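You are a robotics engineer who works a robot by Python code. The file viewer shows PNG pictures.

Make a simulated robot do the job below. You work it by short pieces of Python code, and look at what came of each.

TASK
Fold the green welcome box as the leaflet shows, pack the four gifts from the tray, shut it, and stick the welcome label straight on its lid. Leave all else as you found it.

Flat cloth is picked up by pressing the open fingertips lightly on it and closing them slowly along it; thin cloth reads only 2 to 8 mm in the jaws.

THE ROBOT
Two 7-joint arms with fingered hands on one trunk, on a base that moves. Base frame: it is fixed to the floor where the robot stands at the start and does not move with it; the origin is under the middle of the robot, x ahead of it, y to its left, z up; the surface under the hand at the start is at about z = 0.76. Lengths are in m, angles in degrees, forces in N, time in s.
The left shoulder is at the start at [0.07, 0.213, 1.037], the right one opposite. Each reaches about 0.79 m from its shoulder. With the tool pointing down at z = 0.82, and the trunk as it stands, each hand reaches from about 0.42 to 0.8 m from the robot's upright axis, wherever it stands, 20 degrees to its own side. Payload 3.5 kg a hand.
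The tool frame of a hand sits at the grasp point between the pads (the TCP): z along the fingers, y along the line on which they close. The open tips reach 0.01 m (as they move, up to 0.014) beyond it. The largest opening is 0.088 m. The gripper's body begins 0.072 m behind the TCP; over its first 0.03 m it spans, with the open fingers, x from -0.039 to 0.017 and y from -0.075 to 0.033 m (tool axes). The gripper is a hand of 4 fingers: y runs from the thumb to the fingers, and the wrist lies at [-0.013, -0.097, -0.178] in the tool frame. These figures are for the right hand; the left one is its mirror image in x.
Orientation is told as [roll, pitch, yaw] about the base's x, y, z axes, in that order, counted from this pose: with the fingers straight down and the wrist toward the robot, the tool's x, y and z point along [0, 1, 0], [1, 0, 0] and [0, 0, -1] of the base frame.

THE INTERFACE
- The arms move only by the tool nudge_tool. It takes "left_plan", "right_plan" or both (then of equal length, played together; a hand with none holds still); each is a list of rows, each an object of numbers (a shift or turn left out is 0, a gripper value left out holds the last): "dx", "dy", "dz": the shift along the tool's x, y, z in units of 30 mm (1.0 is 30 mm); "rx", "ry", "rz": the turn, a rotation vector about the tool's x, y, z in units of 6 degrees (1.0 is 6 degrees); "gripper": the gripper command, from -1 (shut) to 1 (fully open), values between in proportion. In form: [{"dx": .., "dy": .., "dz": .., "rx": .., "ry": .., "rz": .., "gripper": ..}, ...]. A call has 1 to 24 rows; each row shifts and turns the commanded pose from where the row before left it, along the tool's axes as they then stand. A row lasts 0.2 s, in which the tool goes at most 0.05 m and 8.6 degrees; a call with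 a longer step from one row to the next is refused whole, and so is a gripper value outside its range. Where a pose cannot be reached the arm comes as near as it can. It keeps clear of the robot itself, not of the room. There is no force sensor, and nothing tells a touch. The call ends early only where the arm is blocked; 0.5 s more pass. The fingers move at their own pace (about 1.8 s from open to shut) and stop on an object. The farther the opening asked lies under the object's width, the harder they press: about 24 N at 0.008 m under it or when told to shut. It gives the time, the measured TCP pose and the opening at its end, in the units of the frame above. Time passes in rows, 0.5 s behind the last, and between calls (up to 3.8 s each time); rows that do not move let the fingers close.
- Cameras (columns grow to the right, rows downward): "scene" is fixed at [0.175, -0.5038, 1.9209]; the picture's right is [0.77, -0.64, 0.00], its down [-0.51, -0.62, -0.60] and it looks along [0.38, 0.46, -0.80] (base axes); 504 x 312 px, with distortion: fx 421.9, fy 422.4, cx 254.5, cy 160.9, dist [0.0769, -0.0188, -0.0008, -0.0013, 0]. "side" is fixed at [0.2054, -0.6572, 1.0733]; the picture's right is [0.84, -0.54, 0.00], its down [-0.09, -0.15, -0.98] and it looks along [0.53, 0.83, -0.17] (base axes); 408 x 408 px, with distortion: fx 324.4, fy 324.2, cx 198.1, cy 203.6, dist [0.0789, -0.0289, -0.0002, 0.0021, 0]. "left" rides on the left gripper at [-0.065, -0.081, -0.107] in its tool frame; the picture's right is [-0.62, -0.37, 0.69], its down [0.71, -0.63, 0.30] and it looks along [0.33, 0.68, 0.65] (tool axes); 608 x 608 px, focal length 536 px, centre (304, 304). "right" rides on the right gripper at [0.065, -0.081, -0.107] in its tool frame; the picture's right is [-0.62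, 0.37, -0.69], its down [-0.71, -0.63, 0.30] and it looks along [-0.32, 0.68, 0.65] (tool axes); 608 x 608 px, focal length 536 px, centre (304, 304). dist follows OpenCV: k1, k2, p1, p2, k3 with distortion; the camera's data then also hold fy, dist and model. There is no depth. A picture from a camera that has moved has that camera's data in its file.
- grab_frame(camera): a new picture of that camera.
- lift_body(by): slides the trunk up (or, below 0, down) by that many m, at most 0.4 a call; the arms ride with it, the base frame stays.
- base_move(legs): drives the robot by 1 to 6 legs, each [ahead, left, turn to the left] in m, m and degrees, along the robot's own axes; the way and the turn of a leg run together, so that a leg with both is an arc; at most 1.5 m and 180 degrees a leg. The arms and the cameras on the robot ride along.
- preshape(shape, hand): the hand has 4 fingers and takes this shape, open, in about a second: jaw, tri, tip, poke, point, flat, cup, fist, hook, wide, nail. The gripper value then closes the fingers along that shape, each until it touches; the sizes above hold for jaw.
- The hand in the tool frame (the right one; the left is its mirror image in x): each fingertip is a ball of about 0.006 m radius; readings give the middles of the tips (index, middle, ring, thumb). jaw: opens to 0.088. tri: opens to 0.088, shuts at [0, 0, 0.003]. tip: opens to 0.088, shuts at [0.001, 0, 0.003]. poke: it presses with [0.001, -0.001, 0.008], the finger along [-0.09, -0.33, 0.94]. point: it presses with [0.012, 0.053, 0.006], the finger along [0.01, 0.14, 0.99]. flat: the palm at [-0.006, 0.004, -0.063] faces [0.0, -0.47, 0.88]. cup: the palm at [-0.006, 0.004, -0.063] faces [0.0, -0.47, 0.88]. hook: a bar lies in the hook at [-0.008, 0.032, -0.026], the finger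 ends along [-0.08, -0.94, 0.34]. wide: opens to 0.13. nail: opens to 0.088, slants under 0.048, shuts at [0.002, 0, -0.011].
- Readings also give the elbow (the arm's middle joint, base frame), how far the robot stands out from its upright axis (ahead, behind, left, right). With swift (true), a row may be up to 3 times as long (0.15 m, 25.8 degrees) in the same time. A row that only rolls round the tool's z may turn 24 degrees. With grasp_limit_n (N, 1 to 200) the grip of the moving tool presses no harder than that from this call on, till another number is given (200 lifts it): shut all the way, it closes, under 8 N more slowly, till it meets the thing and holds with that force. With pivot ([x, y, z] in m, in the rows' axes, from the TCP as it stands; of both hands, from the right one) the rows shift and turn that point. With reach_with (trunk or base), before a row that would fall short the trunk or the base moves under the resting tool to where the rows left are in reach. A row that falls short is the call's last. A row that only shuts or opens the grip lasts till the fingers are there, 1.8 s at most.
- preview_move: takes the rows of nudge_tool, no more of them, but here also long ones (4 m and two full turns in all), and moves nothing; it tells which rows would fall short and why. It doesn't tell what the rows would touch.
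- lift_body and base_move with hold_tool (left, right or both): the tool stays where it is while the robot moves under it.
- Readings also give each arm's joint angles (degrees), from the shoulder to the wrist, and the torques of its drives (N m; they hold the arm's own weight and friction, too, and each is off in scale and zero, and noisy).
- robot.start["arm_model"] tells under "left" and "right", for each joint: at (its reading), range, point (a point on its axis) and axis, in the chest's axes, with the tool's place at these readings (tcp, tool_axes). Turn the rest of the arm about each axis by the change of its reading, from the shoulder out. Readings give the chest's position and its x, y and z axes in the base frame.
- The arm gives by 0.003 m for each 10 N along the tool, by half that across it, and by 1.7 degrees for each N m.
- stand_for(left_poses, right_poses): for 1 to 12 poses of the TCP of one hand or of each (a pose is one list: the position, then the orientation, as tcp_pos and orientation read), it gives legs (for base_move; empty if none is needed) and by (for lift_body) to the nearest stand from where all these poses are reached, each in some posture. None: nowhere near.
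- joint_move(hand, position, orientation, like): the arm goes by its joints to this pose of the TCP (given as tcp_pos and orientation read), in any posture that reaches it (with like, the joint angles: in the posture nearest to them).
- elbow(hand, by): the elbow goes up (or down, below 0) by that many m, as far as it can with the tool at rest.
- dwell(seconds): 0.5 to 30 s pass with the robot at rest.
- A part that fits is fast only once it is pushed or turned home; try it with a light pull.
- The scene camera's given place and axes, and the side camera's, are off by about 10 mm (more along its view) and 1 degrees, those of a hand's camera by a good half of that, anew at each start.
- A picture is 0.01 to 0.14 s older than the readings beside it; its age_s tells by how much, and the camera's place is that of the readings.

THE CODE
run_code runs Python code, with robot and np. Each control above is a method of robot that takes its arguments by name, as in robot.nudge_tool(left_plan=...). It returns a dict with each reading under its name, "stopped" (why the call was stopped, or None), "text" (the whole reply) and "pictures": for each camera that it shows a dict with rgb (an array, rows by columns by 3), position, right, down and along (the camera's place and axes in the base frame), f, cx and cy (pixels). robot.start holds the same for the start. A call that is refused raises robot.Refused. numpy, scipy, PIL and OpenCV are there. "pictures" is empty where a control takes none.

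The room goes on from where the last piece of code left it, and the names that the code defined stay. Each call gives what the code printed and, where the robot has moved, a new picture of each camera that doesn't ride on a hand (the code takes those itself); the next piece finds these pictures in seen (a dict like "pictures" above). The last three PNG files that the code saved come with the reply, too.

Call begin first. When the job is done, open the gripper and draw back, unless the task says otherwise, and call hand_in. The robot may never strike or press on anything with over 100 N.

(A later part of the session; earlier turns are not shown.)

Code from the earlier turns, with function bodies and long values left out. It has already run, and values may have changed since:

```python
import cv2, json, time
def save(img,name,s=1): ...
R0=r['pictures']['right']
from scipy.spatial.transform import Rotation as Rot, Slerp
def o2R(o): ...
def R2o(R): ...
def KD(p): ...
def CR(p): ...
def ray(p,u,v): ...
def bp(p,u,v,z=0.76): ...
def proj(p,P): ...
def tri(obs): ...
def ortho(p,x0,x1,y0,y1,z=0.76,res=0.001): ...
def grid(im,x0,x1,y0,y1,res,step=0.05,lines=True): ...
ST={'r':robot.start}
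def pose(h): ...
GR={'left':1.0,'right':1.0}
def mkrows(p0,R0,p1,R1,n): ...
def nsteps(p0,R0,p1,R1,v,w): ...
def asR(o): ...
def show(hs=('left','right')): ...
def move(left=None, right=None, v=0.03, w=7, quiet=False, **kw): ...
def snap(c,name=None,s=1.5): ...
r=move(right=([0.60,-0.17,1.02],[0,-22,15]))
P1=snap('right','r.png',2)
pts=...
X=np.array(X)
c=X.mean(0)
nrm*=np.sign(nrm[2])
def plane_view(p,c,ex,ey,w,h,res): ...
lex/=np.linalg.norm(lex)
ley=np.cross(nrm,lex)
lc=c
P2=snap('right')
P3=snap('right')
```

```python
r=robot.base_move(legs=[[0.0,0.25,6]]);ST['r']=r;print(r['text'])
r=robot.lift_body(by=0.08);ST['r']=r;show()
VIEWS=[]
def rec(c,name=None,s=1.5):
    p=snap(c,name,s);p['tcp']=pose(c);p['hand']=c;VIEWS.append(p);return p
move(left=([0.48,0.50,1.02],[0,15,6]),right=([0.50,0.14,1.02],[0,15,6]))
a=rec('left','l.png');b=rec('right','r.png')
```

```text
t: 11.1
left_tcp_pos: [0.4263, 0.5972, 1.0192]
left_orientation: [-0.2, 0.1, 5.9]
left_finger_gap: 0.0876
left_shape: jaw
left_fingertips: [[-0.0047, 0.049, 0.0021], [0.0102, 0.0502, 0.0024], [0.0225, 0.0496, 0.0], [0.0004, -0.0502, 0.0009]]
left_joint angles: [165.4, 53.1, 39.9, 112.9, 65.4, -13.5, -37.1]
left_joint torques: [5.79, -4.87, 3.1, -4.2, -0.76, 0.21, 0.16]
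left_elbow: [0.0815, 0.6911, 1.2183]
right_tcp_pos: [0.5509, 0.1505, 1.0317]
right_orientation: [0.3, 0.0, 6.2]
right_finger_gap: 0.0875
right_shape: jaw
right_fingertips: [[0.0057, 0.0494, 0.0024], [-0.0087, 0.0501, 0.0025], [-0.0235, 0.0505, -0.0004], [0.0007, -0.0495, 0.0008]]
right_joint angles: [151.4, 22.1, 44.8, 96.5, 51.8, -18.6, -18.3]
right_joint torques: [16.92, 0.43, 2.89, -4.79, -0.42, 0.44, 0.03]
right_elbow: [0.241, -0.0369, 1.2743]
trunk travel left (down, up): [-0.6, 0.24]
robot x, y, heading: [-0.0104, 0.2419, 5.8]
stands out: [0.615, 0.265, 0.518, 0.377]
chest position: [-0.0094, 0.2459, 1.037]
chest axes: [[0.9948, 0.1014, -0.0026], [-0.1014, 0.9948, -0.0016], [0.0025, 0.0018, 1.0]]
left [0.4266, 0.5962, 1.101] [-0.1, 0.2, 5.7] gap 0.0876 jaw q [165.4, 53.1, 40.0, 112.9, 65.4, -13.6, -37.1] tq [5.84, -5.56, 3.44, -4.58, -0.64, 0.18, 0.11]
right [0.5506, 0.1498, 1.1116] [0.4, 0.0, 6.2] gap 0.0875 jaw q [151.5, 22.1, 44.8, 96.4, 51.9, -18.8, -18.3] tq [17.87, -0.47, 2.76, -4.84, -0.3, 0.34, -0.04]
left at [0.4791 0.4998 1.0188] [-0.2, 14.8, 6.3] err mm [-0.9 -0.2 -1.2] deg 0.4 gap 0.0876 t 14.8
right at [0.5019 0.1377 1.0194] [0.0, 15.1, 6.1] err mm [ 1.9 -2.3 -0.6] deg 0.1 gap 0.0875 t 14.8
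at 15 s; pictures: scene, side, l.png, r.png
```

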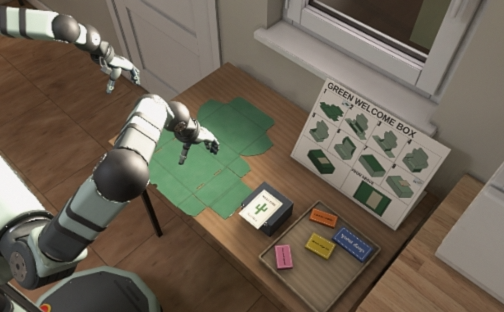

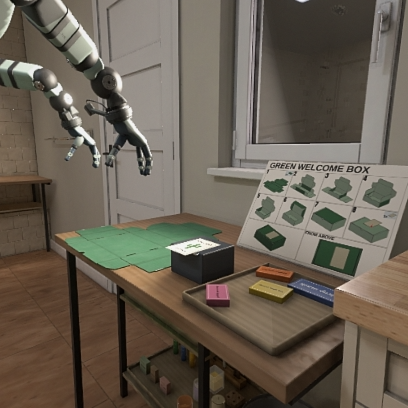

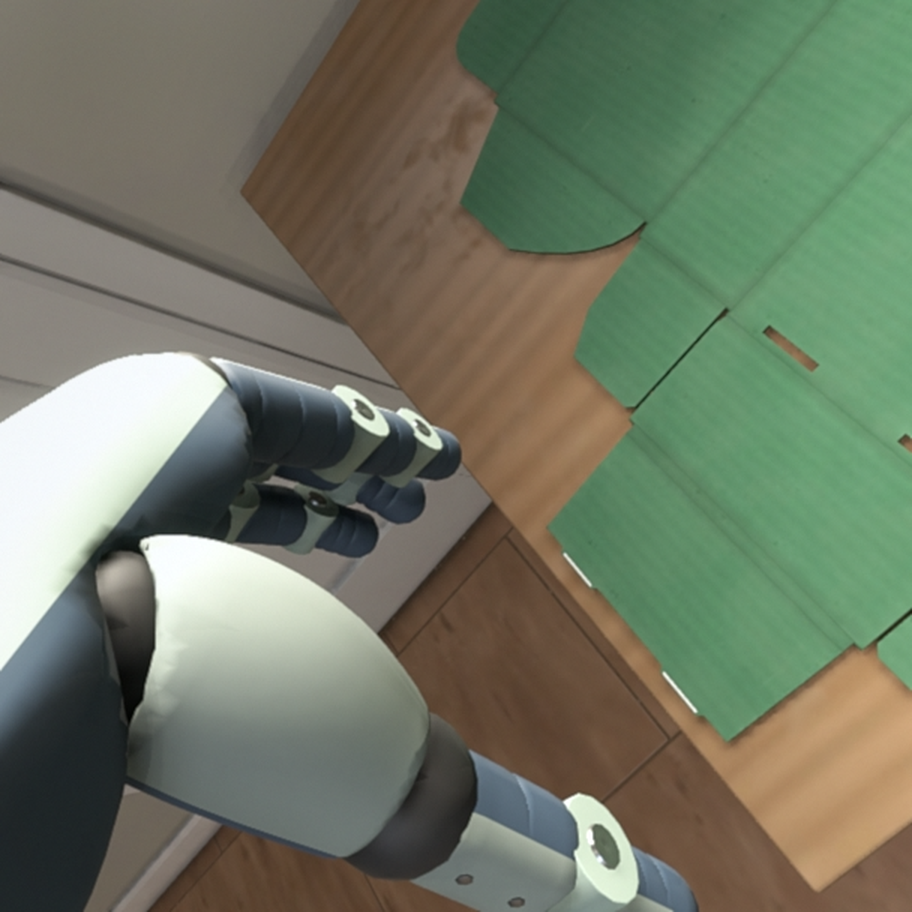

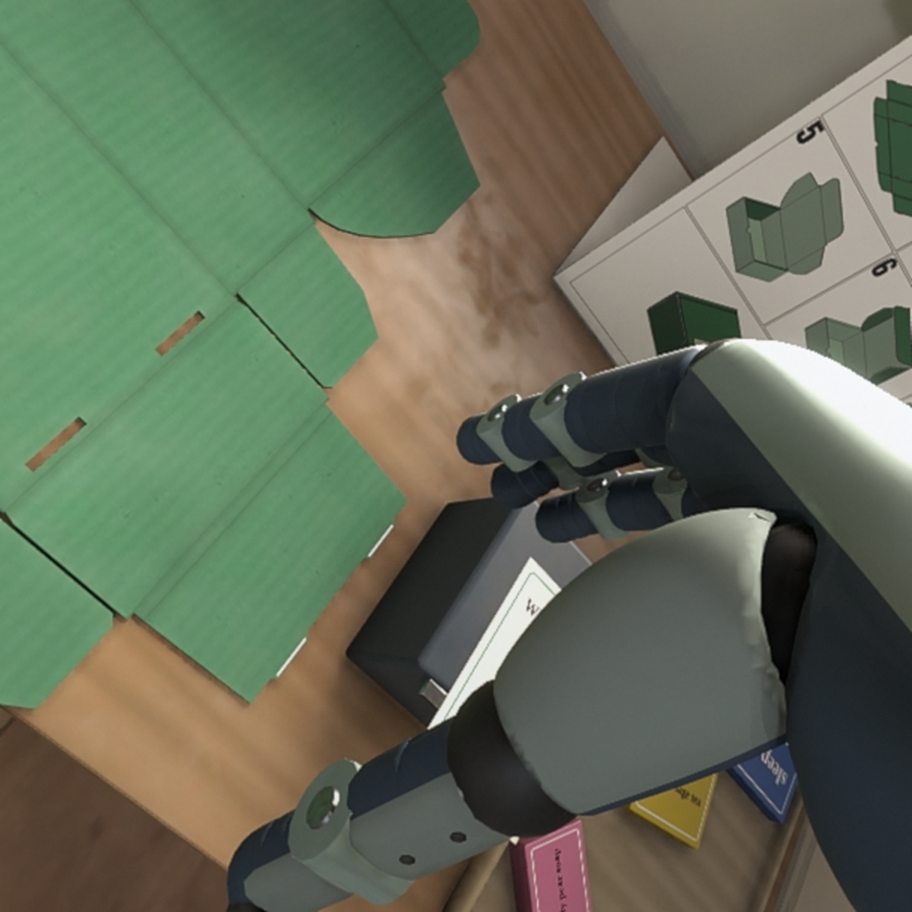

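```python
for L,Rr in [(([0.46,0.40,0.98],[0,28,6]),([0.50,0.05,0.98],[0,25,40])),
             (([0.55,0.52,0.97],[0,15,-35]),([0.48,0.22,0.98],[0,28,6])),
             (([0.58,0.56,0.93],[-10,10,-70]),([0.60,0.12,0.93],[10,10,75])),
             (([0.62,0.42,0.96],[0,12,0]),([0.64,0.16,0.96],[0,12,15])),
             (([0.47,0.48,0.90],[0,15,-20]),([0.50,0.15,0.92],[0,15,30]))]:
    move(left=L,right=Rr)
    rec('left');rec('right')
ims=[cv2.resize(ortho(p,0.35,0.95,0.0,0.62,0.76,0.001),None,fx=0.6,fy=0.6) for p in VIEWS]
save(np.vstack([np.hstack(ims[i:i+4]) for i in (0,4,8)]),'a.png')
```

```text
left at [0.4588 0.3965 0.9831] [0.4, 28.2, 6.0] err mm [-1.2 -3.5  3.1] deg 0.4 gap 0.0876 t 17.2
right at [0.499  0.0516 0.9798] [0.0, 24.6, 40.0] err mm [-1.   1.6 -0.2] deg 0.4 gap 0.0875 t 17.2
left at [0.5516 0.5238 0.9661] [0.2, 14.8, -35.0] err mm [ 1.6  3.8 -3.9] deg 0.3 gap 0.0876 t 19.9
right at [0.4813 0.2195 0.9788] [-0.3, 28.2, 6.0] err mm [ 1.3 -0.5 -1.2] deg 0.4 gap 0.0875 t 19.9
left at [0.5771 0.5577 0.9306] [-10.1, 10.0, -69.8] err mm [-2.9 -2.3  0.6] deg 0.2 gap 0.0876 t 23.0
right at [0.599  0.1215 0.932 ] [9.7, 10.1, 74.7] err mm [-1.   1.5  2. ] deg 0.4 gap 0.0875 t 23.0
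left at [0.6211 0.4223 0.9631] [-0.3, 12.3, -0.3] err mm [1.1 2.3 3.1] deg 0.5 gap 0.0876 t 26.1
right at [0.6401 0.1592 0.958 ] [0.2, 11.9, 15.2] err mm [ 0.1 -0.8 -2. ] deg 0.3 gap 0.0875 t 26.1
left at [0.4703 0.4799 0.8988] [0.3, 14.9, -20.0] err mm [ 0.3 -0.1 -1.2] deg 0.3 gap 0.0876 t 28.4
right at [0.4984 0.1509 0.9213] [0.1, 15.2, 29.9] err mm [-1.6  0.9  1.3] deg 0.3 gap 0.0875 t 28.4
at 28 s; pictures: scene, side, a.png
```

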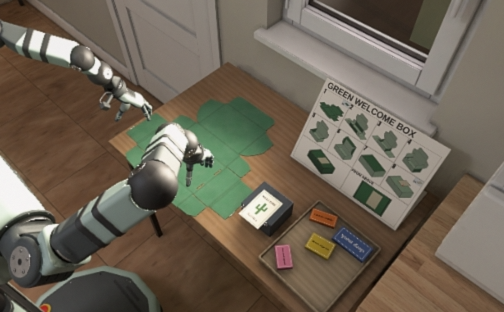

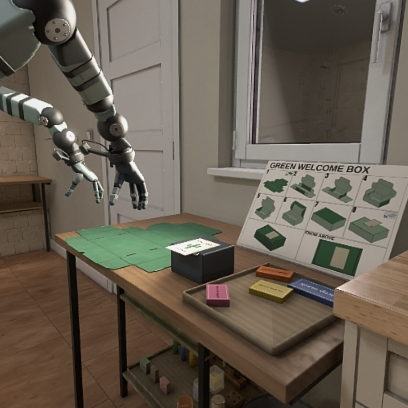

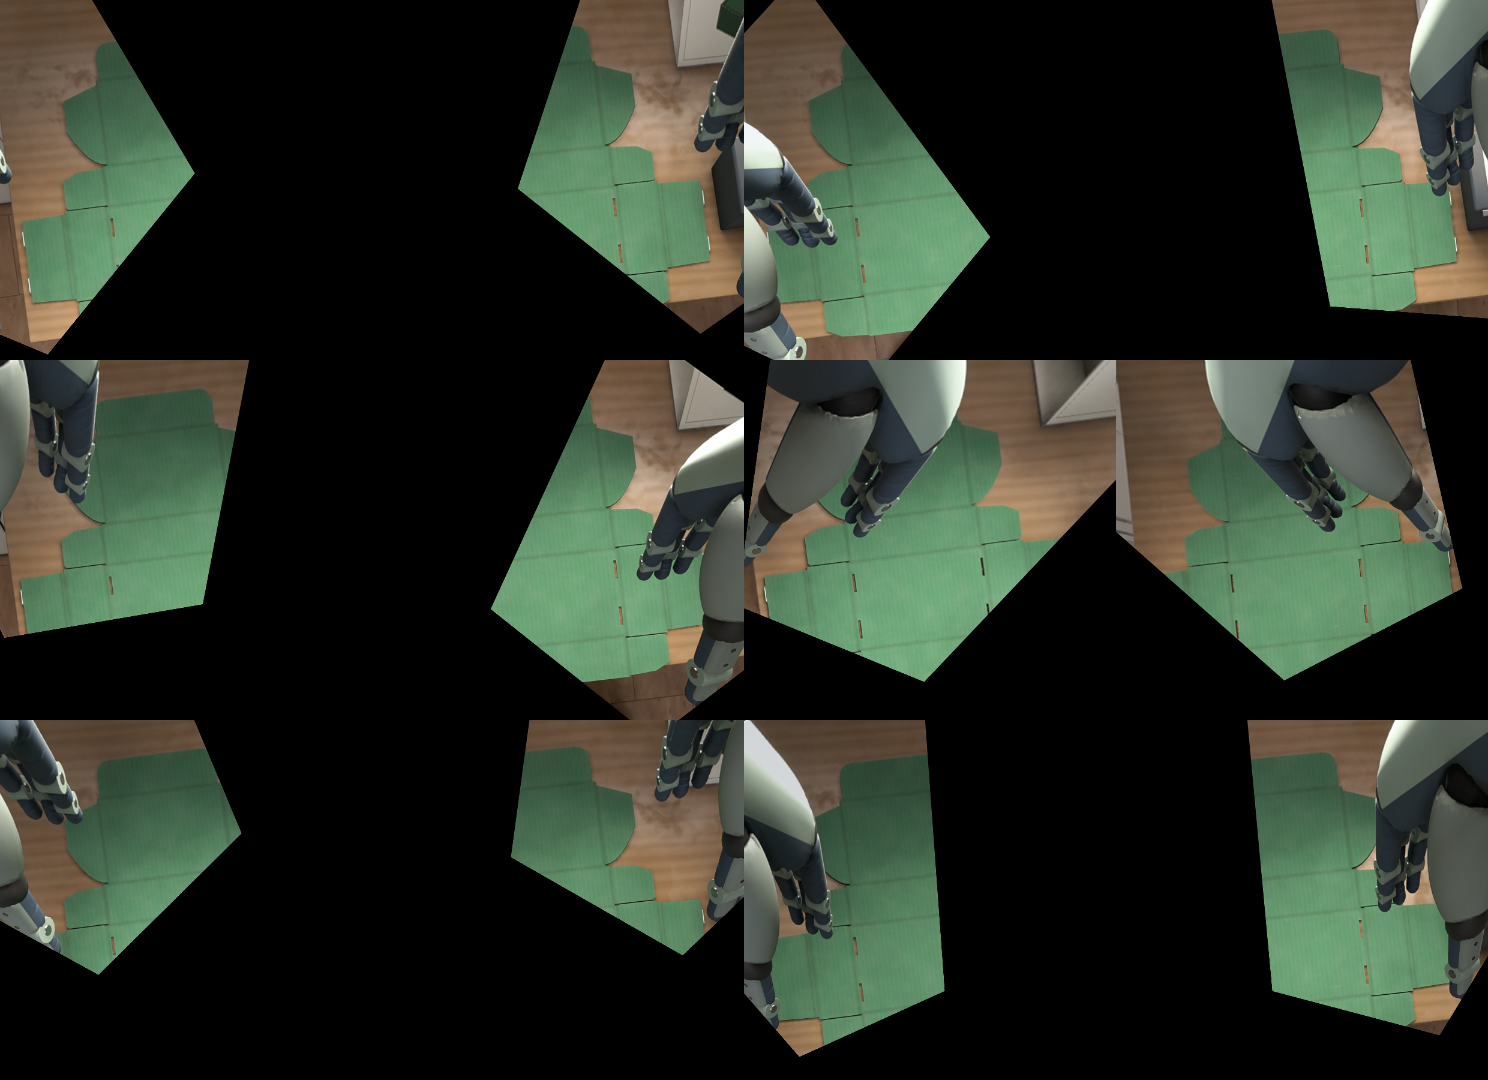

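```python
from scipy.optimize import least_squares
X0,X1,Y0,Y1,RES=0.35,0.95,0.0,0.62,0.0005
def handmask(c):
    st=np.array([p['rgb'].astype(float) for p in VIEWS if p['hand']==c])
    m=np.zeros((608,608),np.uint8)
    poly=np.array([(450,420),(500,385),(720,330),(820,350),(912,390),(912,912),(780,912),(780,760),(590,830),(420,912),(215,912),(230,850),(320,750),(440,705),(490,650),(560,580),(525,530),(485,505)])/1.5
    if c=='left': poly[:,0]=612-poly[:,0]; poly[:,1]+=12
    cv2.fillPoly(m,[poly.astype(np.int32)],255); return cv2.dilate(m,np.ones((41,41),np.uint8))
HM={c:handmask(c) for c in('left','right')}
def orth2(p,z=0.76):
    im=ortho(p,X0,X1,Y0,Y1,z,RES).astype(np.float32)
    q=dict(p);q['rgb']=np.dstack([255-HM[p['hand']]]*3)
    m=ortho(q,X0,X1,Y0,Y1,z,RES)[...,0]>250
    g=(im[...,1]-im[...,0])/(im.sum(-1)+30)
    return g,m,im
O=[orth2(p) for p in VIEWS]
# landmarks from corners in each view
LM=[]
for i,(g,m,im) in enumerate(O):
    mm=cv2.erode(m.astype(np.uint8),np.ones((50,50),np.uint8))
    gg=cv2.GaussianBlur(g,(0,0),2)
    near=cv2.dilate((gg>0.08).astype(np.uint8),np.ones((9,9),np.uint8))
    cs=cv2.goodFeaturesToTrack(gg,30,0.08,40,mask=mm*near,blockSize=15)
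    for u,v in cs[:,0]:
        if all(np.hypot(u-a,v-b)>40 for _,a,b in LM): LM.append((i,int(u),int(v)))
obs=[];H=24;Sr=24
for k,(i,u,v) in enumerate(LM):
    T=O[i][0][v-H:v+H+1,u-H:u+H+1]
    if T.shape!=(2*H+1,2*H+1): continue
    for j,(g,m,im) in enumerate(O):
        if v-H-Sr<0 or u-H-Sr<0: continue
        W=g[v-H-Sr:v+H+Sr+1,u-H-Sr:u+H+Sr+1]
        if W.shape!=(2*(H+Sr)+1,)*2: continue
        cc=cv2.matchTemplate(W,T,cv2.TM_CCOEFF_NORMED);_,mx,_,(a,b)=cv2.minMaxLoc(cc)
        if mx<0.85 or a in(0,2*Sr) or b in (0,2*Sr): continue
        uu,vv=u+a-Sr,v+b-Sr
        if m[vv-H:vv+H+1,uu-H:uu+H+1].mean()<0.98: continue
        P=[X1-vv*RES,Y1-uu*RES,0.76];obs.append((k,j,*proj(VIEWS[j],P)[0]))
print(len(LM),len(obs))
def corr(p,x):
    q=dict(p);M=CR(p);q['position']=np.array(p['position'])+M.T@x[:3]
    M2=Rot.from_rotvec(x[3:6]).as_matrix()@M;q['right'],q['down'],q['along']=M2;return q
ks=sorted({o[0] for o in obs});ki={k:i for i,k in enumerate(ks)}
L0_=np.array([[X1-LM[k][2]*RES,Y1-LM[k][1]*RES] for k in ks]);nV=len(VIEWS)
OB=np.array(obs)
def fun(x):
    cal={'left':x[:6],'right':x[6:12]};z=x[12];pv=x[13:13+6*nV].reshape(nV,6);L=x[13+6*nV:].reshape(-1,2);res=[]
    for j,p in enumerate(VIEWS):
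        o=OB[OB[:,1]==j]
        if not len(o): continue
        q=corr(p,cal[p['hand']]+pv[j]);P=np.c_[L[[ki[int(k)] for k in o[:,0]]],np.full(len(o),z)]
        res.append(((proj(q,P)-o[:,2:])/0.8).ravel())
    res+= [x[:3]/0.004,x[3:6]/0.008,x[6:9]/0.004,x[9:12]/0.008,(pv[:,:3]/0.001).ravel(),(pv[:,3:]/0.003).ravel()]
    return np.concatenate(res)
s=least_squares(fun,np.r_[np.zeros(12),0.76,np.zeros(6*nV),L0_.ravel()],loss='soft_l1',x_scale=0.001,max_nfev=40)
x=s.x;print(x[:6],x[6:12],x[12]);print(x[13:13+6*nV].reshape(nV,6));print(np.median(abs(s.fun[:2*len(obs)]))*0.8)
C=np.linalg.inv(s.jac.T@s.jac);print(np.sqrt(np.diag(C))[:13])
CAL={'left':x[:6].copy(),'right':x[6:12].copy()};ZB=x[12];PV=x[13:13+6*nV].reshape(nV,6)
```

```text
36 114
[-0.0025 -0.0051 -0.0013 -0.0024  0.0025  0.001 ] [ 0.0006 -0.002  -0.0047  0.0013 -0.0109  0.0108] 0.7602871393011457
[[ 0.     -0.0003  0.0001 -0.0019  0.     -0.0003]
 [-0.0001  0.0004  0.0001  0.0016  0.0001  0.0002]
 [-0.0004 -0.0003  0.0007 -0.0003  0.0002 -0.0006]
 [ 0.     -0.      0.0001 -0.0005 -0.0004  0.0008]
 [-0.0002  0.0001  0.0003 -0.0002  0.0011  0.    ]
 [ 0.0004 -0.0005  0.001  -0.0003 -0.0002 -0.0002]
 [ 0.0003 -0.0001 -0.0003  0.0007 -0.0019 -0.0001]
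 [-0.0004  0.0003 -0.0004  0.0011  0.0002  0.0006]
 [-0.0001  0.0003 -0.0002  0.0008  0.0002 -0.0006]
 [ 0.      0.0001 -0.0001 -0.0001 -0.0002  0.    ]
 [ 0.0003  0.     -0.0007  0.0003  0.0005  0.002 ]
 [ 0.0001 -0.0004 -0.0008 -0.0015 -0.0005 -0.0006]]
0.11592991939556896
[0.0024 0.002  0.0023 0.0043 0.0035 0.004  0.0023 0.002  0.0024 0.0041 0.0038 0.0041 0.0033]
at 28 s; pictures: none, as the robot has not moved
```

```python
def cp(p): return corr(p,CAL[p['hand']]) if p.get('hand') in CAL else p
outs=[]
for j in (0,1):
    p=VIEWS[j];h=p['hand'];t,R=p['tcp'];im=cv2.resize(p['rgb'],None,fx=3,fy=3,interpolation=cv2.INTER_CUBIC)
    for q,col in((p,(255,0,0)),(cp(p),(255,255,0))):
        for f in robot.start[h+'_fingertips']:
            P=t+R@np.array(f);uv=proj(q,P)[0];d=(P-q['position'])@CR(q)[2]
            cv2.circle(im,(int((uv[0]+.5)*3),int((uv[1]+.5)*3)),int(0.006/d*536*3),col,1)
    outs.append(im[700:1200,600:1300])
save(np.hstack(outs),'a.png')
acc=0;ws=0
for j,p in enumerate(VIEWS):
    q=corr(p,CAL[p['hand']]+PV[j]);g,m,im=orth2(q,ZB);w=cv2.distanceTransform(m.astype(np.uint8),cv2.DIST_L2,3).clip(0,60)**2
    acc=acc+im*w[...,None];ws=ws+w
MOS=(acc/(ws[...,None]+1e-6)).astype(np.uint8)
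save(grid(MOS,X0,X1,Y0,Y1,RES,0.05,False),'b.png')
```

```text
at 28 s; pictures: a.png, b.png
```

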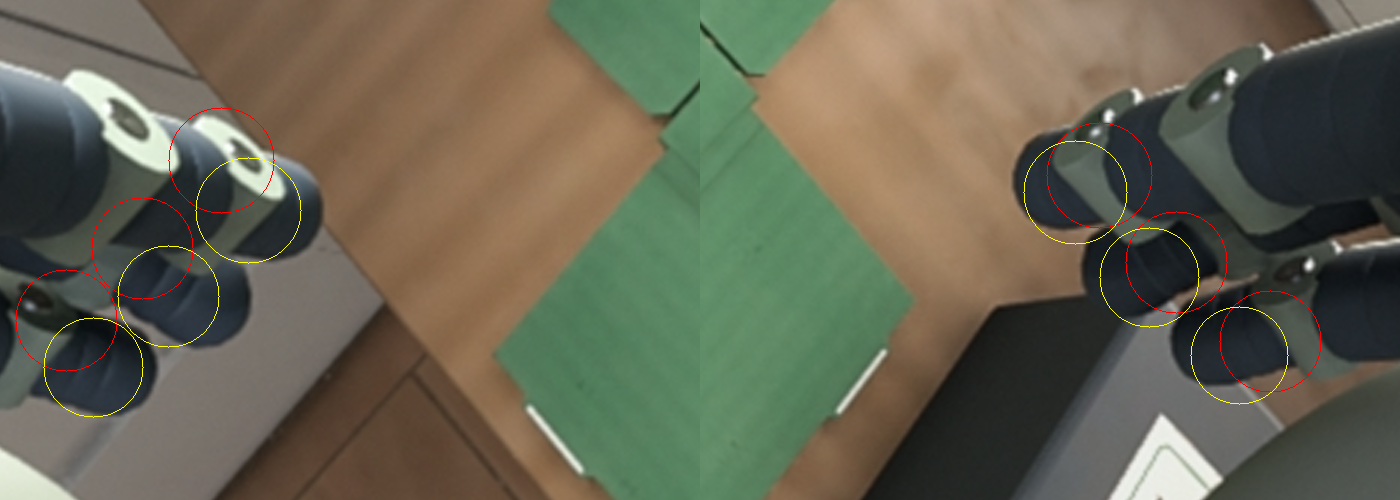

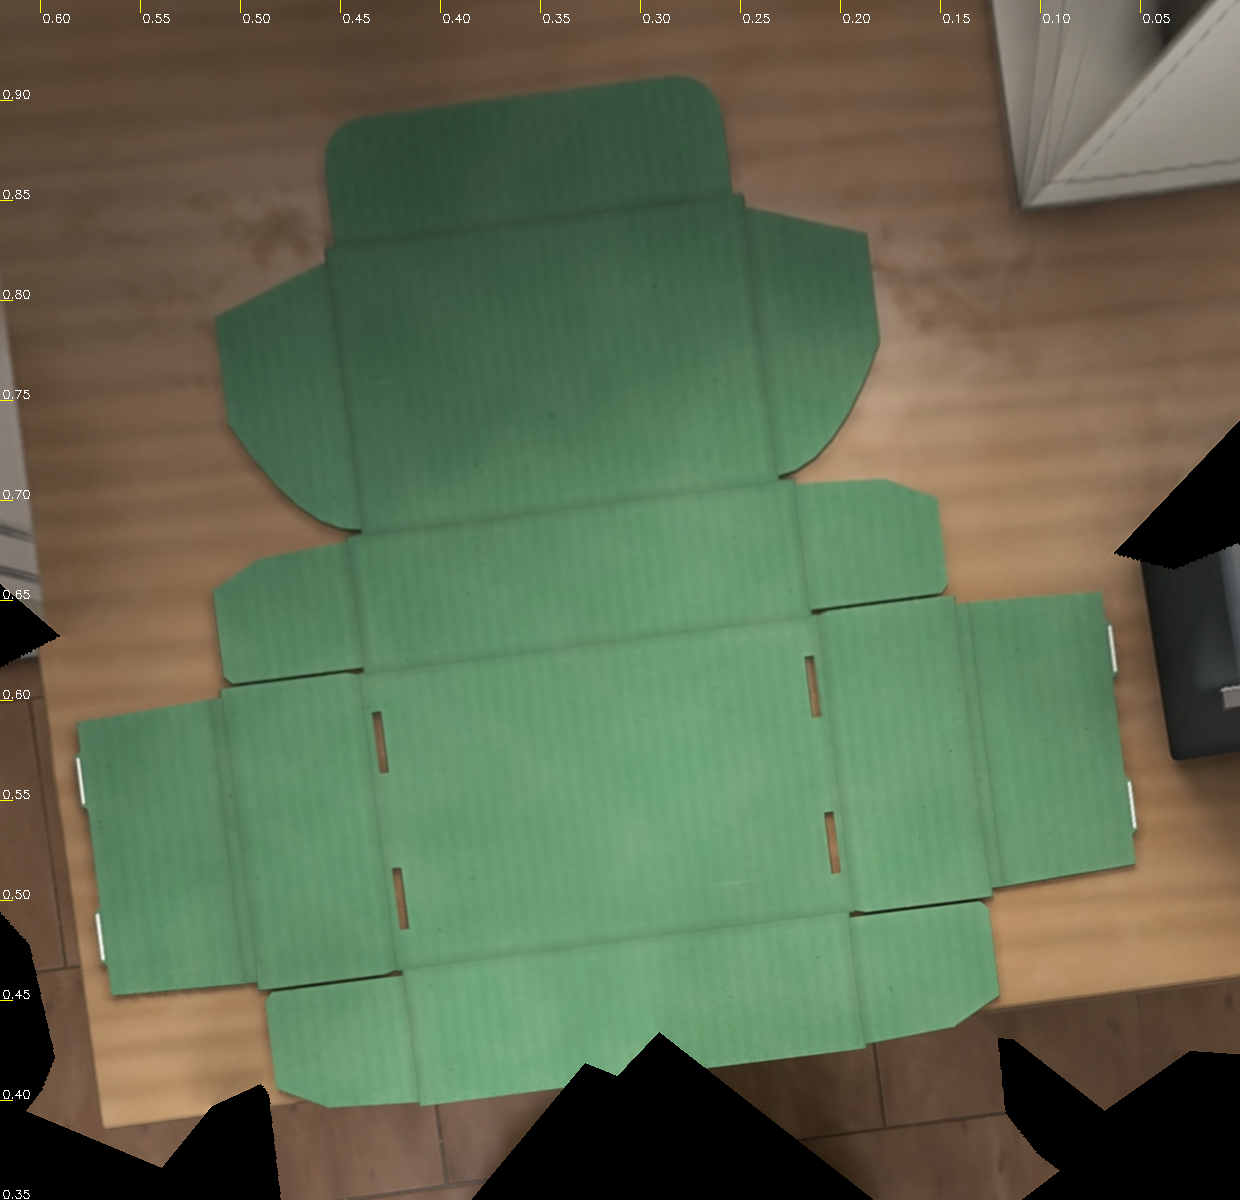

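```python
BOX={'c':np.array([0.5535,0.317,0.7585]),'a':7.3}
def BR(b=None):
    b=b or BOX; return Rot.from_euler('z',b['a'],degrees=True).as_matrix()
def B(u,v,w,b=None):  # box frame (mm; u toward lid, v left, w above table) -> base
    b=b or BOX; return b['c']+BR(b)@np.array([u,v,w])/1000
def toB(P,b=None):
    b=b or BOX; return BR(b).T@(np.array(P)-b['c'])*1000
def borth(p,u0,u1,v0,v1,w=1.8,res=0.5,g=20,ticks=True):
    us=np.arange(u1,u0,-res);vs=np.arange(v1,v0,-res);U,V=np.meshgrid(us,vs,indexing='ij')
    P=BOX['c']+(np.stack([U,V,np.full_like(U,w)],-1).reshape(-1,3)/1000)@BR().T
    K,D=KD(p);Pc=(P-np.array(p['position']))@CR(p).T
    x=Pc[:,0]/Pc[:,2];y=Pc[:,1]/Pc[:,2];r2=x*x+y*y;k=1+D[0]*r2+D[1]*r2**2
    u=K[0,0]*(x*k+2*D[2]*x*y+D[3]*(r2+2*x*x))+K[0,2];v=K[1,1]*(y*k+D[2]*(r2+2*y*y)+2*D[3]*x*y)+K[1,2]
    u[(Pc[:,2]<0.01)|(r2>1.5)]=-100
    im=cv2.remap(np.ascontiguousarray(p['rgb']),u.reshape(U.shape).astype(np.float32),v.reshape(U.shape).astype(np.float32),cv2.INTER_CUBIC)
    return bticks(im,u0,u1,v0,v1,res,g) if ticks else im
def bticks(im,u0,u1,v0,v1,res,g):
    im=np.ascontiguousarray(im)
    for a in np.arange(np.ceil(u0/g)*g,u1,g):
        r=int(round((u1-a)/res));cv2.putText(im,'%d'%a,(2,r+4),0,0.4,(255,255,0),1)
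        for b in np.arange(np.ceil(v0/g)*g,v1,g): cv2.circle(im,(int(round((v1-b)/res)),r),1,(255,255,0),-1)
    for b in np.arange(np.ceil(v0/g)*g,v1,g): cv2.putText(im,'%d'%b,(int(round((v1-b)/res))-12,12),0,0.4,(255,255,0),1)
    return im
acc=0;ws=0;ext=(-170,370,-300,300)
for j,p in enumerate(VIEWS):
    q=corr(p,CAL[p['hand']]+PV[j]);im=borth(q,*ext,ticks=False).astype(float);q['rgb']=np.dstack([255-HM[p['hand']]]*3)
    m=borth(q,*ext,ticks=False)[...,0]>250;w=cv2.distanceTransform(m.astype(np.uint8),cv2.DIST_L2,3).clip(0,60)**2
    acc=acc+im*w[...,None];ws=ws+w
MB=(acc/(ws[...,None]+1e-6)).astype(np.uint8)
save(bticks(MB.copy(),*ext,0.5,20),'a.png')
G=MB[...,1].astype(float)
from scipy.signal import find_peaks
def prof(a,off):
    a=cv2.GaussianBlur(a[None],(0,0),15)[0]-a; pk,_=find_peaks(a,height=1.5,distance=6); return [(off-k*0.5,round(a[k],1)) for k in pk]
print('v creases base',prof(G[720:760].mean(0),300))
print('v back wall',prof(G[480:560].mean(0),300))
print('v front wall',prof(G[910:970].mean(0),300))
print('v lid',prof(G[230:330].mean(0),300))
print('u L',prof(G[:,420:480].mean(1),370));print('u R',prof(G[:,720:780].mean(1),370))
```

```text
v creases base [(np.float64(279.5), np.float64(17.5)), (np.float64(273.0), np.float64(19.5)), (np.float64(259.0), np.float64(20.0)), (np.float64(244.5), np.float64(2.6)), (np.float64(221.5), np.float64(1.5)), (np.float64(214.0), np.float64(1.8)), (np.float64(191.5), np.float64(10.0)), (np.float64(184.5), np.float64(8.6)), (np.float64(149.0), np.float64(2.3)), (np.float64(141.0), np.float64(2.0)), (np.float64(115.5), np.float64(11.7)), (np.float64(86.5), np.float64(1.7)), (np.float64(79.0), np.float64(2.4)), (np.float64(71.5), np.float64(2.3)), (np.float64(63.5), np.float64(1.7)), (np.float64(56.0), np.float64(2.1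)), (np.float64(40.5), np.float64(1.5)), (np.float64(33.5), np.float64(1.6)), (np.float64(26.0), np.float64(1.8)), (np.float64(18.0), np.float64(1.8)), (np.float64(10.5), np.float64(2.1)), (np.float64(2.5), np.float64(1.8)), (np.float64(-5.0), np.float64(1.7)), (np.float64(-13.0), np.float64(2.0)), (np.float64(-20.5), np.float64(2.2)), (np.float64(-42.5), np.float64(1.6)), (np.float64(-50.5), np.float64(1.5)), (np.float64(-58.0), np.float64(2.0)), (np.float64(-81.5), np.float64(1.9)), (np.float64(-88.0), np.float64(2.0)), (np.float64(-96.5), np.float64(2.2)), (np.float64(-103.5), np.float64(1.7)), (np.float64(-115.5), np.float64(11.4)), (np.float64(-132.5), np.float64(2.3)), (np.float64(-140.5), np.float64(1.8)), (np.float64(-148.0), np.float64(1.7)), (np.float64(-155.5), np.float64(1.5)), (np.float64(-162.5), np.float64(1.8)), (np.float64(-184.5), np.float64(8.8)), (np.float64(-191.0), np.float64(11.7)), (np.float64(-213.5), np.float64(1.6)), (np.float64(-221.0), np.float64(2.3)), (np.float64(-228.0), np.float64(1.8)), (np.float64(-259.5), np.float64(14.2)), (np.float64(-283.0), np.float64(30.4))]
v back wall [(np.float64(299.0), np.float64(3.0)), (np.float64(295.5), np.float64(1.6)), (np.float64(289.0), np.float64(2.0)), (np.float64(284.0), np.float64(4.3)), (np.float64(280.5), np.float64(7.8)), (np.float64(276.5), np.float64(15.1)), (np.float64(183.0), np.float64(19.2)), (np.float64(161.0), np.float64(1.6)), (np.float64(146.0), np.float64(2.4)), (np.float64(112.0), np.float64(12.4)), (np.float64(94.5), np.float64(1.6)), (np.float64(87.0), np.float64(2.5)), (np.float64(79.5), np.float64(1.9)), (np.float64(72.0), np.float64(1.5)), (np.float64(56.5), np.float64(1.9)), (np.float64(48.5), np.float64(1.9)), (np.float64(11.0), np.float64(1.9)), (np.float64(-4.5), np.float64(2.0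)), (np.float64(-12.0), np.float64(1.8)), (np.float64(-27.5), np.float64(2.0)), (np.float64(-35.0), np.float64(2.2)), (np.float64(-42.5), np.float64(2.0)), (np.float64(-80.5), np.float64(2.0)), (np.float64(-88.0), np.float64(1.6)), (np.float64(-112.5), np.float64(12.2)), (np.float64(-132.5), np.float64(1.5)), (np.float64(-140.0), np.float64(2.0)), (np.float64(-148.0), np.float64(1.9)), (np.float64(-163.0), np.float64(1.6)), (np.float64(-170.5), np.float64(1.7)), (np.float64(-184.5), np.float64(5.2)), (np.float64(-281.0), np.float64(1.7)), (np.float64(-286.0), np.float64(1.8)), (np.float64(-291.5), np.float64(4.0)), (np.float64(-297.0), np.float64(8.8))]
v front wall [(np.float64(292.5), np.float64(10.5)), (np.float64(272.0), np.float64(27.1)), (np.float64(183.5), np.float64(22.9)), (np.float64(167.5), np.float64(1.5)), (np.float64(159.5), np.float64(2.4)), (np.float64(151.5), np.float64(1.6)), (np.float64(144.5), np.float64(2.0)), (np.float64(136.5), np.float64(2.2)), (np.float64(128.5), np.float64(1.6)), (np.float64(112.0), np.float64(15.0)), (np.float64(96.5), np.float64(2.0)), (np.float64(88.5), np.float64(2.0)), (np.float64(81.5), np.float64(1.9)), (np.float64(73.5), np.float64(2.3)), (np.float64(66.0), np.float64(2.5)), (np.float64(58.0), np.float64(1.5)), (np.float64(35.0), np.float64(2.1)), (np.float64(28.0), np.float64(1.9)), (np.float64(20.0), np.float64(2.0)), (np.float64(12.5), np.float64(2.3)), (np.float64(-17.0), np.float64(2.1)), (np.float64(-32.0), np.float64(2.5)), (np.float64(-39.0), np.float64(2.1)), (np.float64(-47.0), np.float64(1.6)), (np.float64(-55.0), np.float64(1.5)), (np.float64(-70.5), np.float64(1.8)), (np.float64(-77.5), np.float64(2.3)), (np.float64(-85.5), np.float64(2.2)), (np.float64(-93.5), np.float64(2.2)), (np.float64(-112.0), np.float64(14.8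)), (np.float64(-129.0), np.float64(2.3)), (np.float64(-137.0), np.float64(2.0)), (np.float64(-144.5), np.float64(1.5)), (np.float64(-152.0), np.float64(1.5)), (np.float64(-167.0), np.float64(2.1)), (np.float64(-182.5), np.float64(15.4))]
v lid [(np.float64(265.5), np.float64(23.5)), (np.float64(166.0), np.float64(5.0)), (np.float64(142.5), np.float64(1.6)), (np.float64(104.5), np.float64(8.1)), (np.float64(73.0), np.float64(1.8)), (np.float64(4.5), np.float64(1.5)), (np.float64(-11.0), np.float64(1.5)), (np.float64(-56.5), np.float64(2.1)), (np.float64(-64.0), np.float64(1.5)), (np.float64(-104.5), np.float64(8.8)), (np.float64(-124.0), np.float64(1.6)), (np.float64(-155.5), np.float64(3.2)), (np.float64(-164.0), np.float64(11.7)), (np.float64(-212.5), np.float64(1.7))]
u L [(np.float64(358.5), np.float64(2.8)), (np.float64(288.5), np.float64(5.5)), (np.float64(143.5), np.float64(10.1)), (np.float64(75.0), np.float64(10.8)), (np.float64(-74.0), np.float64(12.3)), (np.float64(-144.0), np.float64(31.6))]
u R [(np.float64(358.5), np.float64(3.2)), (np.float64(349.5), np.float64(2.0)), (np.float64(288.5), np.float64(7.1)), (np.float64(144.0), np.float64(10.1)), (np.float64(75.0), np.float64(11.1)), (np.float64(-73.5), np.float64(13.0)), (np.float64(-143.5), np.float64(50.3))]
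at 28 s; pictures: a.png
```

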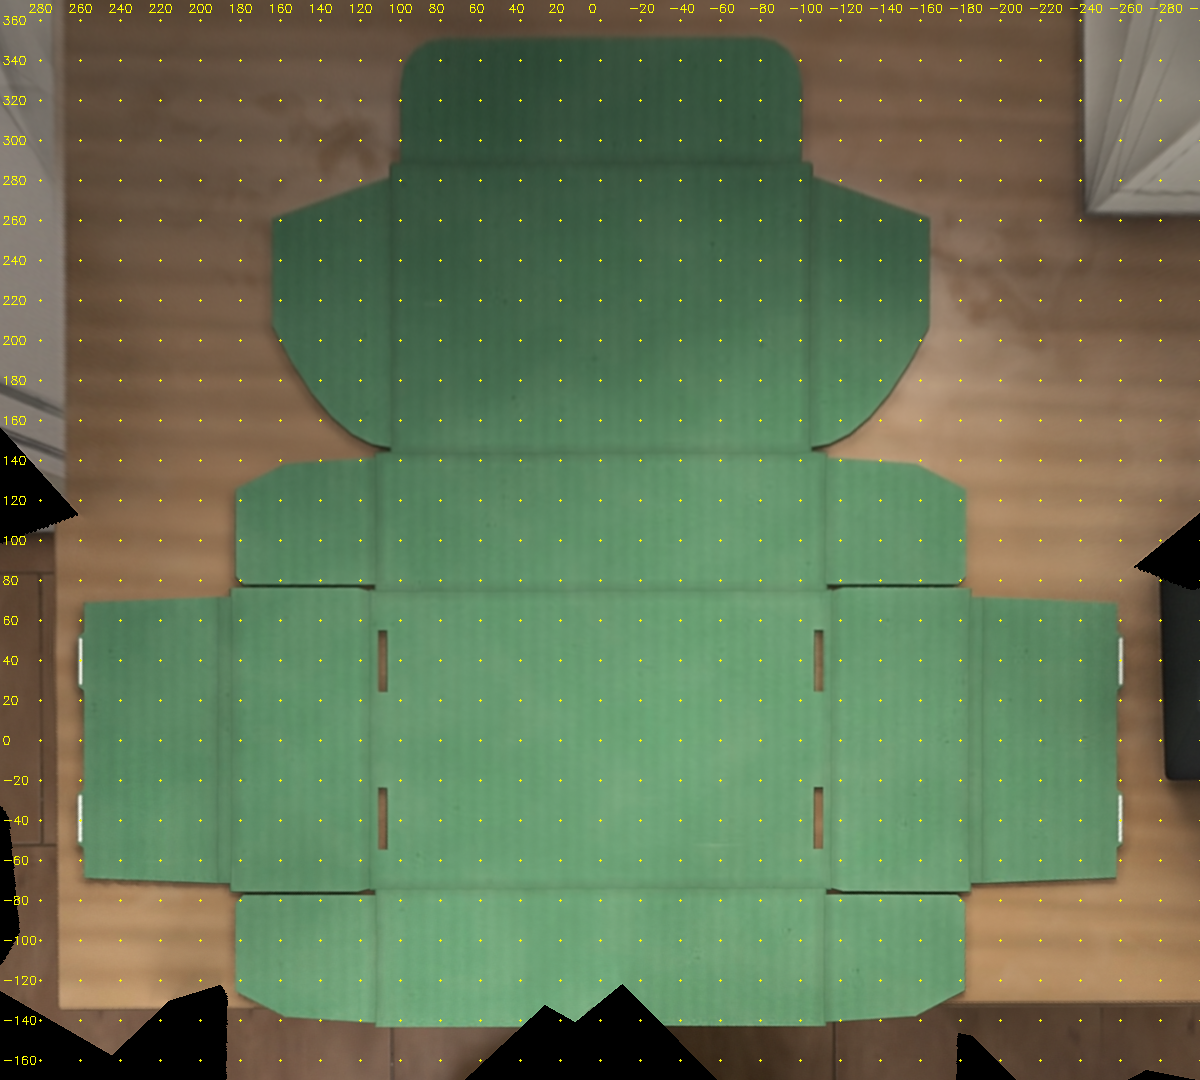

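```python
_snap0=snap
def snap(c,name=None,s=1.5):
    p=robot.grab_frame(camera=c)['pictures'][c]
    if c in CAL: p=corr(p,CAL[c]);p['tcp']=pose(c)
    if name: save(p['rgb'],name,s)
    return p
move(left=([0.52,0.46,1.0],[0,-25,-80]),right=([0.52,0.15,1.0],[0,0,7]))
def shape(h,s):
    r=robot.preshape(shape=s,hand=h);ST['r']=r;GR[h]=1.0;return r
def grip(h,g,**kw):
    r=robot.nudge_tool(**{h+'_plan':[{'gripper':float(g)}]},**kw);ST['r']=r;GR[h]=g;return r
def handview(p,h,x=0.0):
    t,R=pose(h);im=plane_view(p,t+R@np.array([x,-0.02,-0.06]),R[:,1]*-1,-R[:,2],0.24,0.20,0.0005)
    for y in range(-120,101,20):
        for z in range(-160,41,20):
            cv2.circle(im,(int((100-y)*2),int((z+160)*2)),1,(255,255,0) if (y or z) else (255,0,0),-1 if (y or z) else 3)
    return im
p=snap('left','l.png');save(handview(p,'right'),'a.png',2)
```

```text
left at [0.5186 0.4603 0.9989] [0.2, -25.1, -80.0] err mm [-1.4  0.3 -1.1] deg 0.2 gap 0.0876 t 31.1
right at [0.5212 0.1489 1.0004] [0.2, -0.3, 6.8] err mm [ 1.2 -1.1  0.4] deg 0.4 gap 0.0875 t 31.1
at 31 s; pictures: scene, side, l.png, a.png
```

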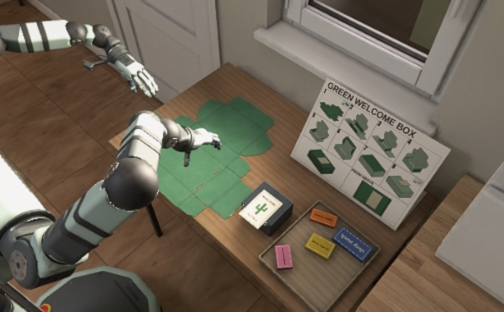

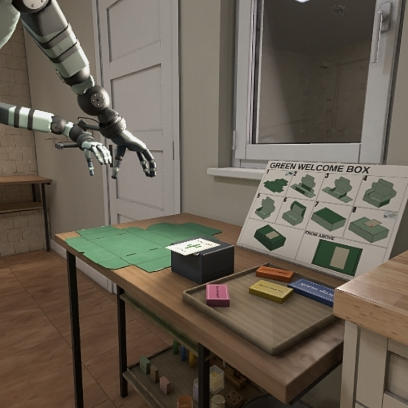

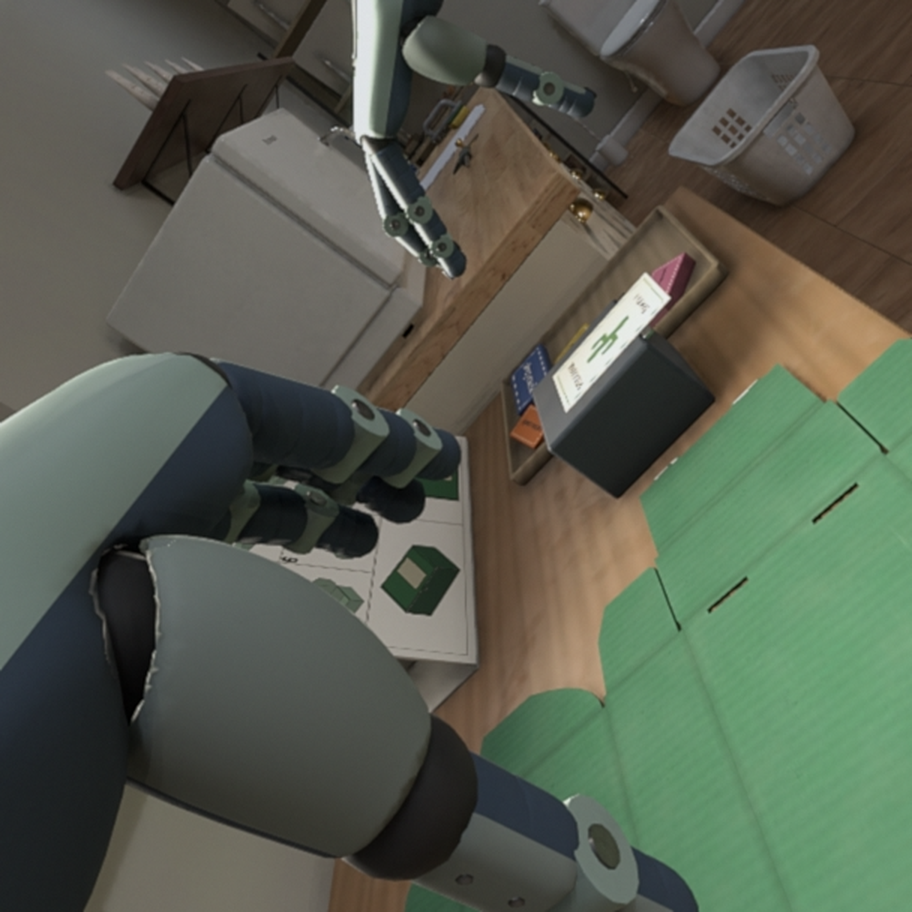

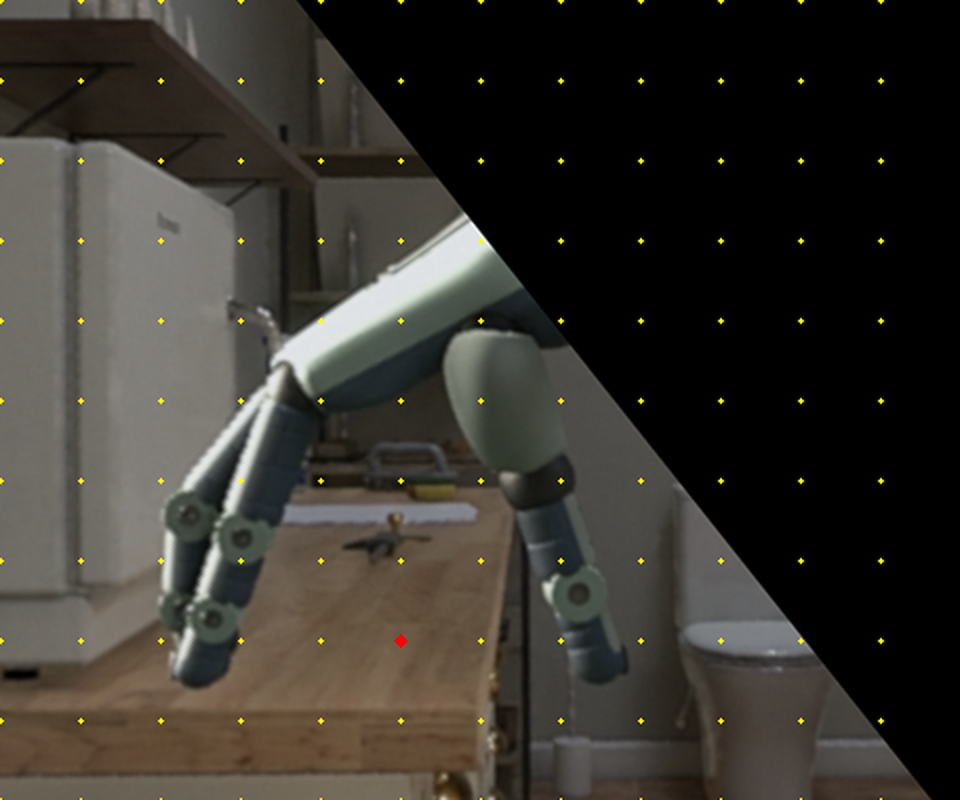

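```python
move(left=([0.52,0.43,1.04],[0,-42,-88]))
ims=[]
def hv(lbl):
    p=snap('left');im=handview(p,'right');cv2.putText(im,lbl,(5,20),0,0.7,(255,0,0),2);ims.append(im);print(lbl,ST['r']['right_finger_gap'],ST['r']['right_fingertips'])
grip('right',-0.3);hv('jaw -0.3');grip('right',-1);hv('jaw shut')
shape('right','nail');hv('nail open');grip('right',0);hv('nail 0');grip('right',-0.5);hv('nail -.5');grip('right',-1);hv('nail shut')
for s_ in ('point','poke','flat','hook','wide'):
    shape('right',s_);hv(s_)
shape('right','tip');grip('right',-1);hv('tip shut')
save(np.vstack([np.hstack(ims[i:i+3]) for i in (0,3)]),'a.png');save(np.vstack([np.hstack(ims[i:i+3]) for i in (6,9)]),'b.png')
```

```text
left at [0.5203 0.4303 1.0406] [-0.2, -42.1, -87.9] err mm [0.3 0.3 0.6] deg 0.2 gap 0.0876 t 32.1
jaw -0.3 0.0319 [[0.0049, 0.021, 0.0033], [-0.0091, 0.0208, 0.0023], [-0.0228, 0.0224, -0.0005], [0.0005, -0.0218, 0.0026]]
jaw shut 0.0003 [[0.0049, 0.0034, 0.0043], [-0.009, 0.0023, 0.0025], [-0.023, 0.0032, -0.0004], [0.0001, -0.0059, 0.0028]]
nail open 0.0798 [[0.0012, 0.0468, 0.0031], [-0.0081, -0.004, -0.0384], [-0.0206, -0.0064, -0.0459], [0.0001, -0.0455, 0.002]]
nail 0 0.0431 [[0.0001, 0.0275, -0.0108], [-0.0073, -0.004, -0.0392], [-0.0211, -0.0061, -0.0467], [-0.0001, -0.027, -0.0112]]
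nail -.5 0.0205 [[0.0014, 0.0152, -0.0109], [-0.0076, -0.003, -0.0399], [-0.0211, -0.0061, -0.0467], [0.0004, -0.0178, -0.0121]]
nail shut 0.0002 [[0.0031, 0.004, -0.01], [-0.0076, -0.003, -0.0399], [-0.0211, -0.0061, -0.0467], [0.0008, -0.0061, -0.0112]]
point 0.0002 [[0.0109, 0.0538, -0.0013], [-0.0076, -0.0049, -0.0457], [-0.0209, -0.0078, -0.0499], [0.0155, 0.0283, -0.023]]
poke 0.0002 [[0.001, 0.0037, 0.0026], [-0.0059, -0.002, -0.0346], [-0.0216, -0.0065, -0.0443], [0.011, 0.0019, -0.0317]]
flat 0.0002 [[0.0084, 0.0789, -0.0189], [-0.0093, 0.0831, -0.01], [-0.027, 0.076, -0.0145], [0.0374, 0.0446, -0.0377]]
hook 0.0399 [[0.0069, 0.0279, -0.0138], [-0.0081, 0.0337, -0.0082], [-0.0239, 0.0304, -0.011], [0.0406, 0.0411, -0.0358]]
wide 0.1085 [[0.0048, 0.0696, -0.0124], [-0.0085, 0.0685, -0.01], [-0.023, 0.0671, -0.0122], [0.0039, -0.066, -0.0086]]
tip shut 0.0 [[0.0013, 0.0016, 0.0029], [-0.0076, -0.0036, -0.0401], [-0.0209, -0.0061, -0.0461], [0.0003, -0.0082, 0.003]]
at 52 s; pictures: scene, side, a.png, b.png
```

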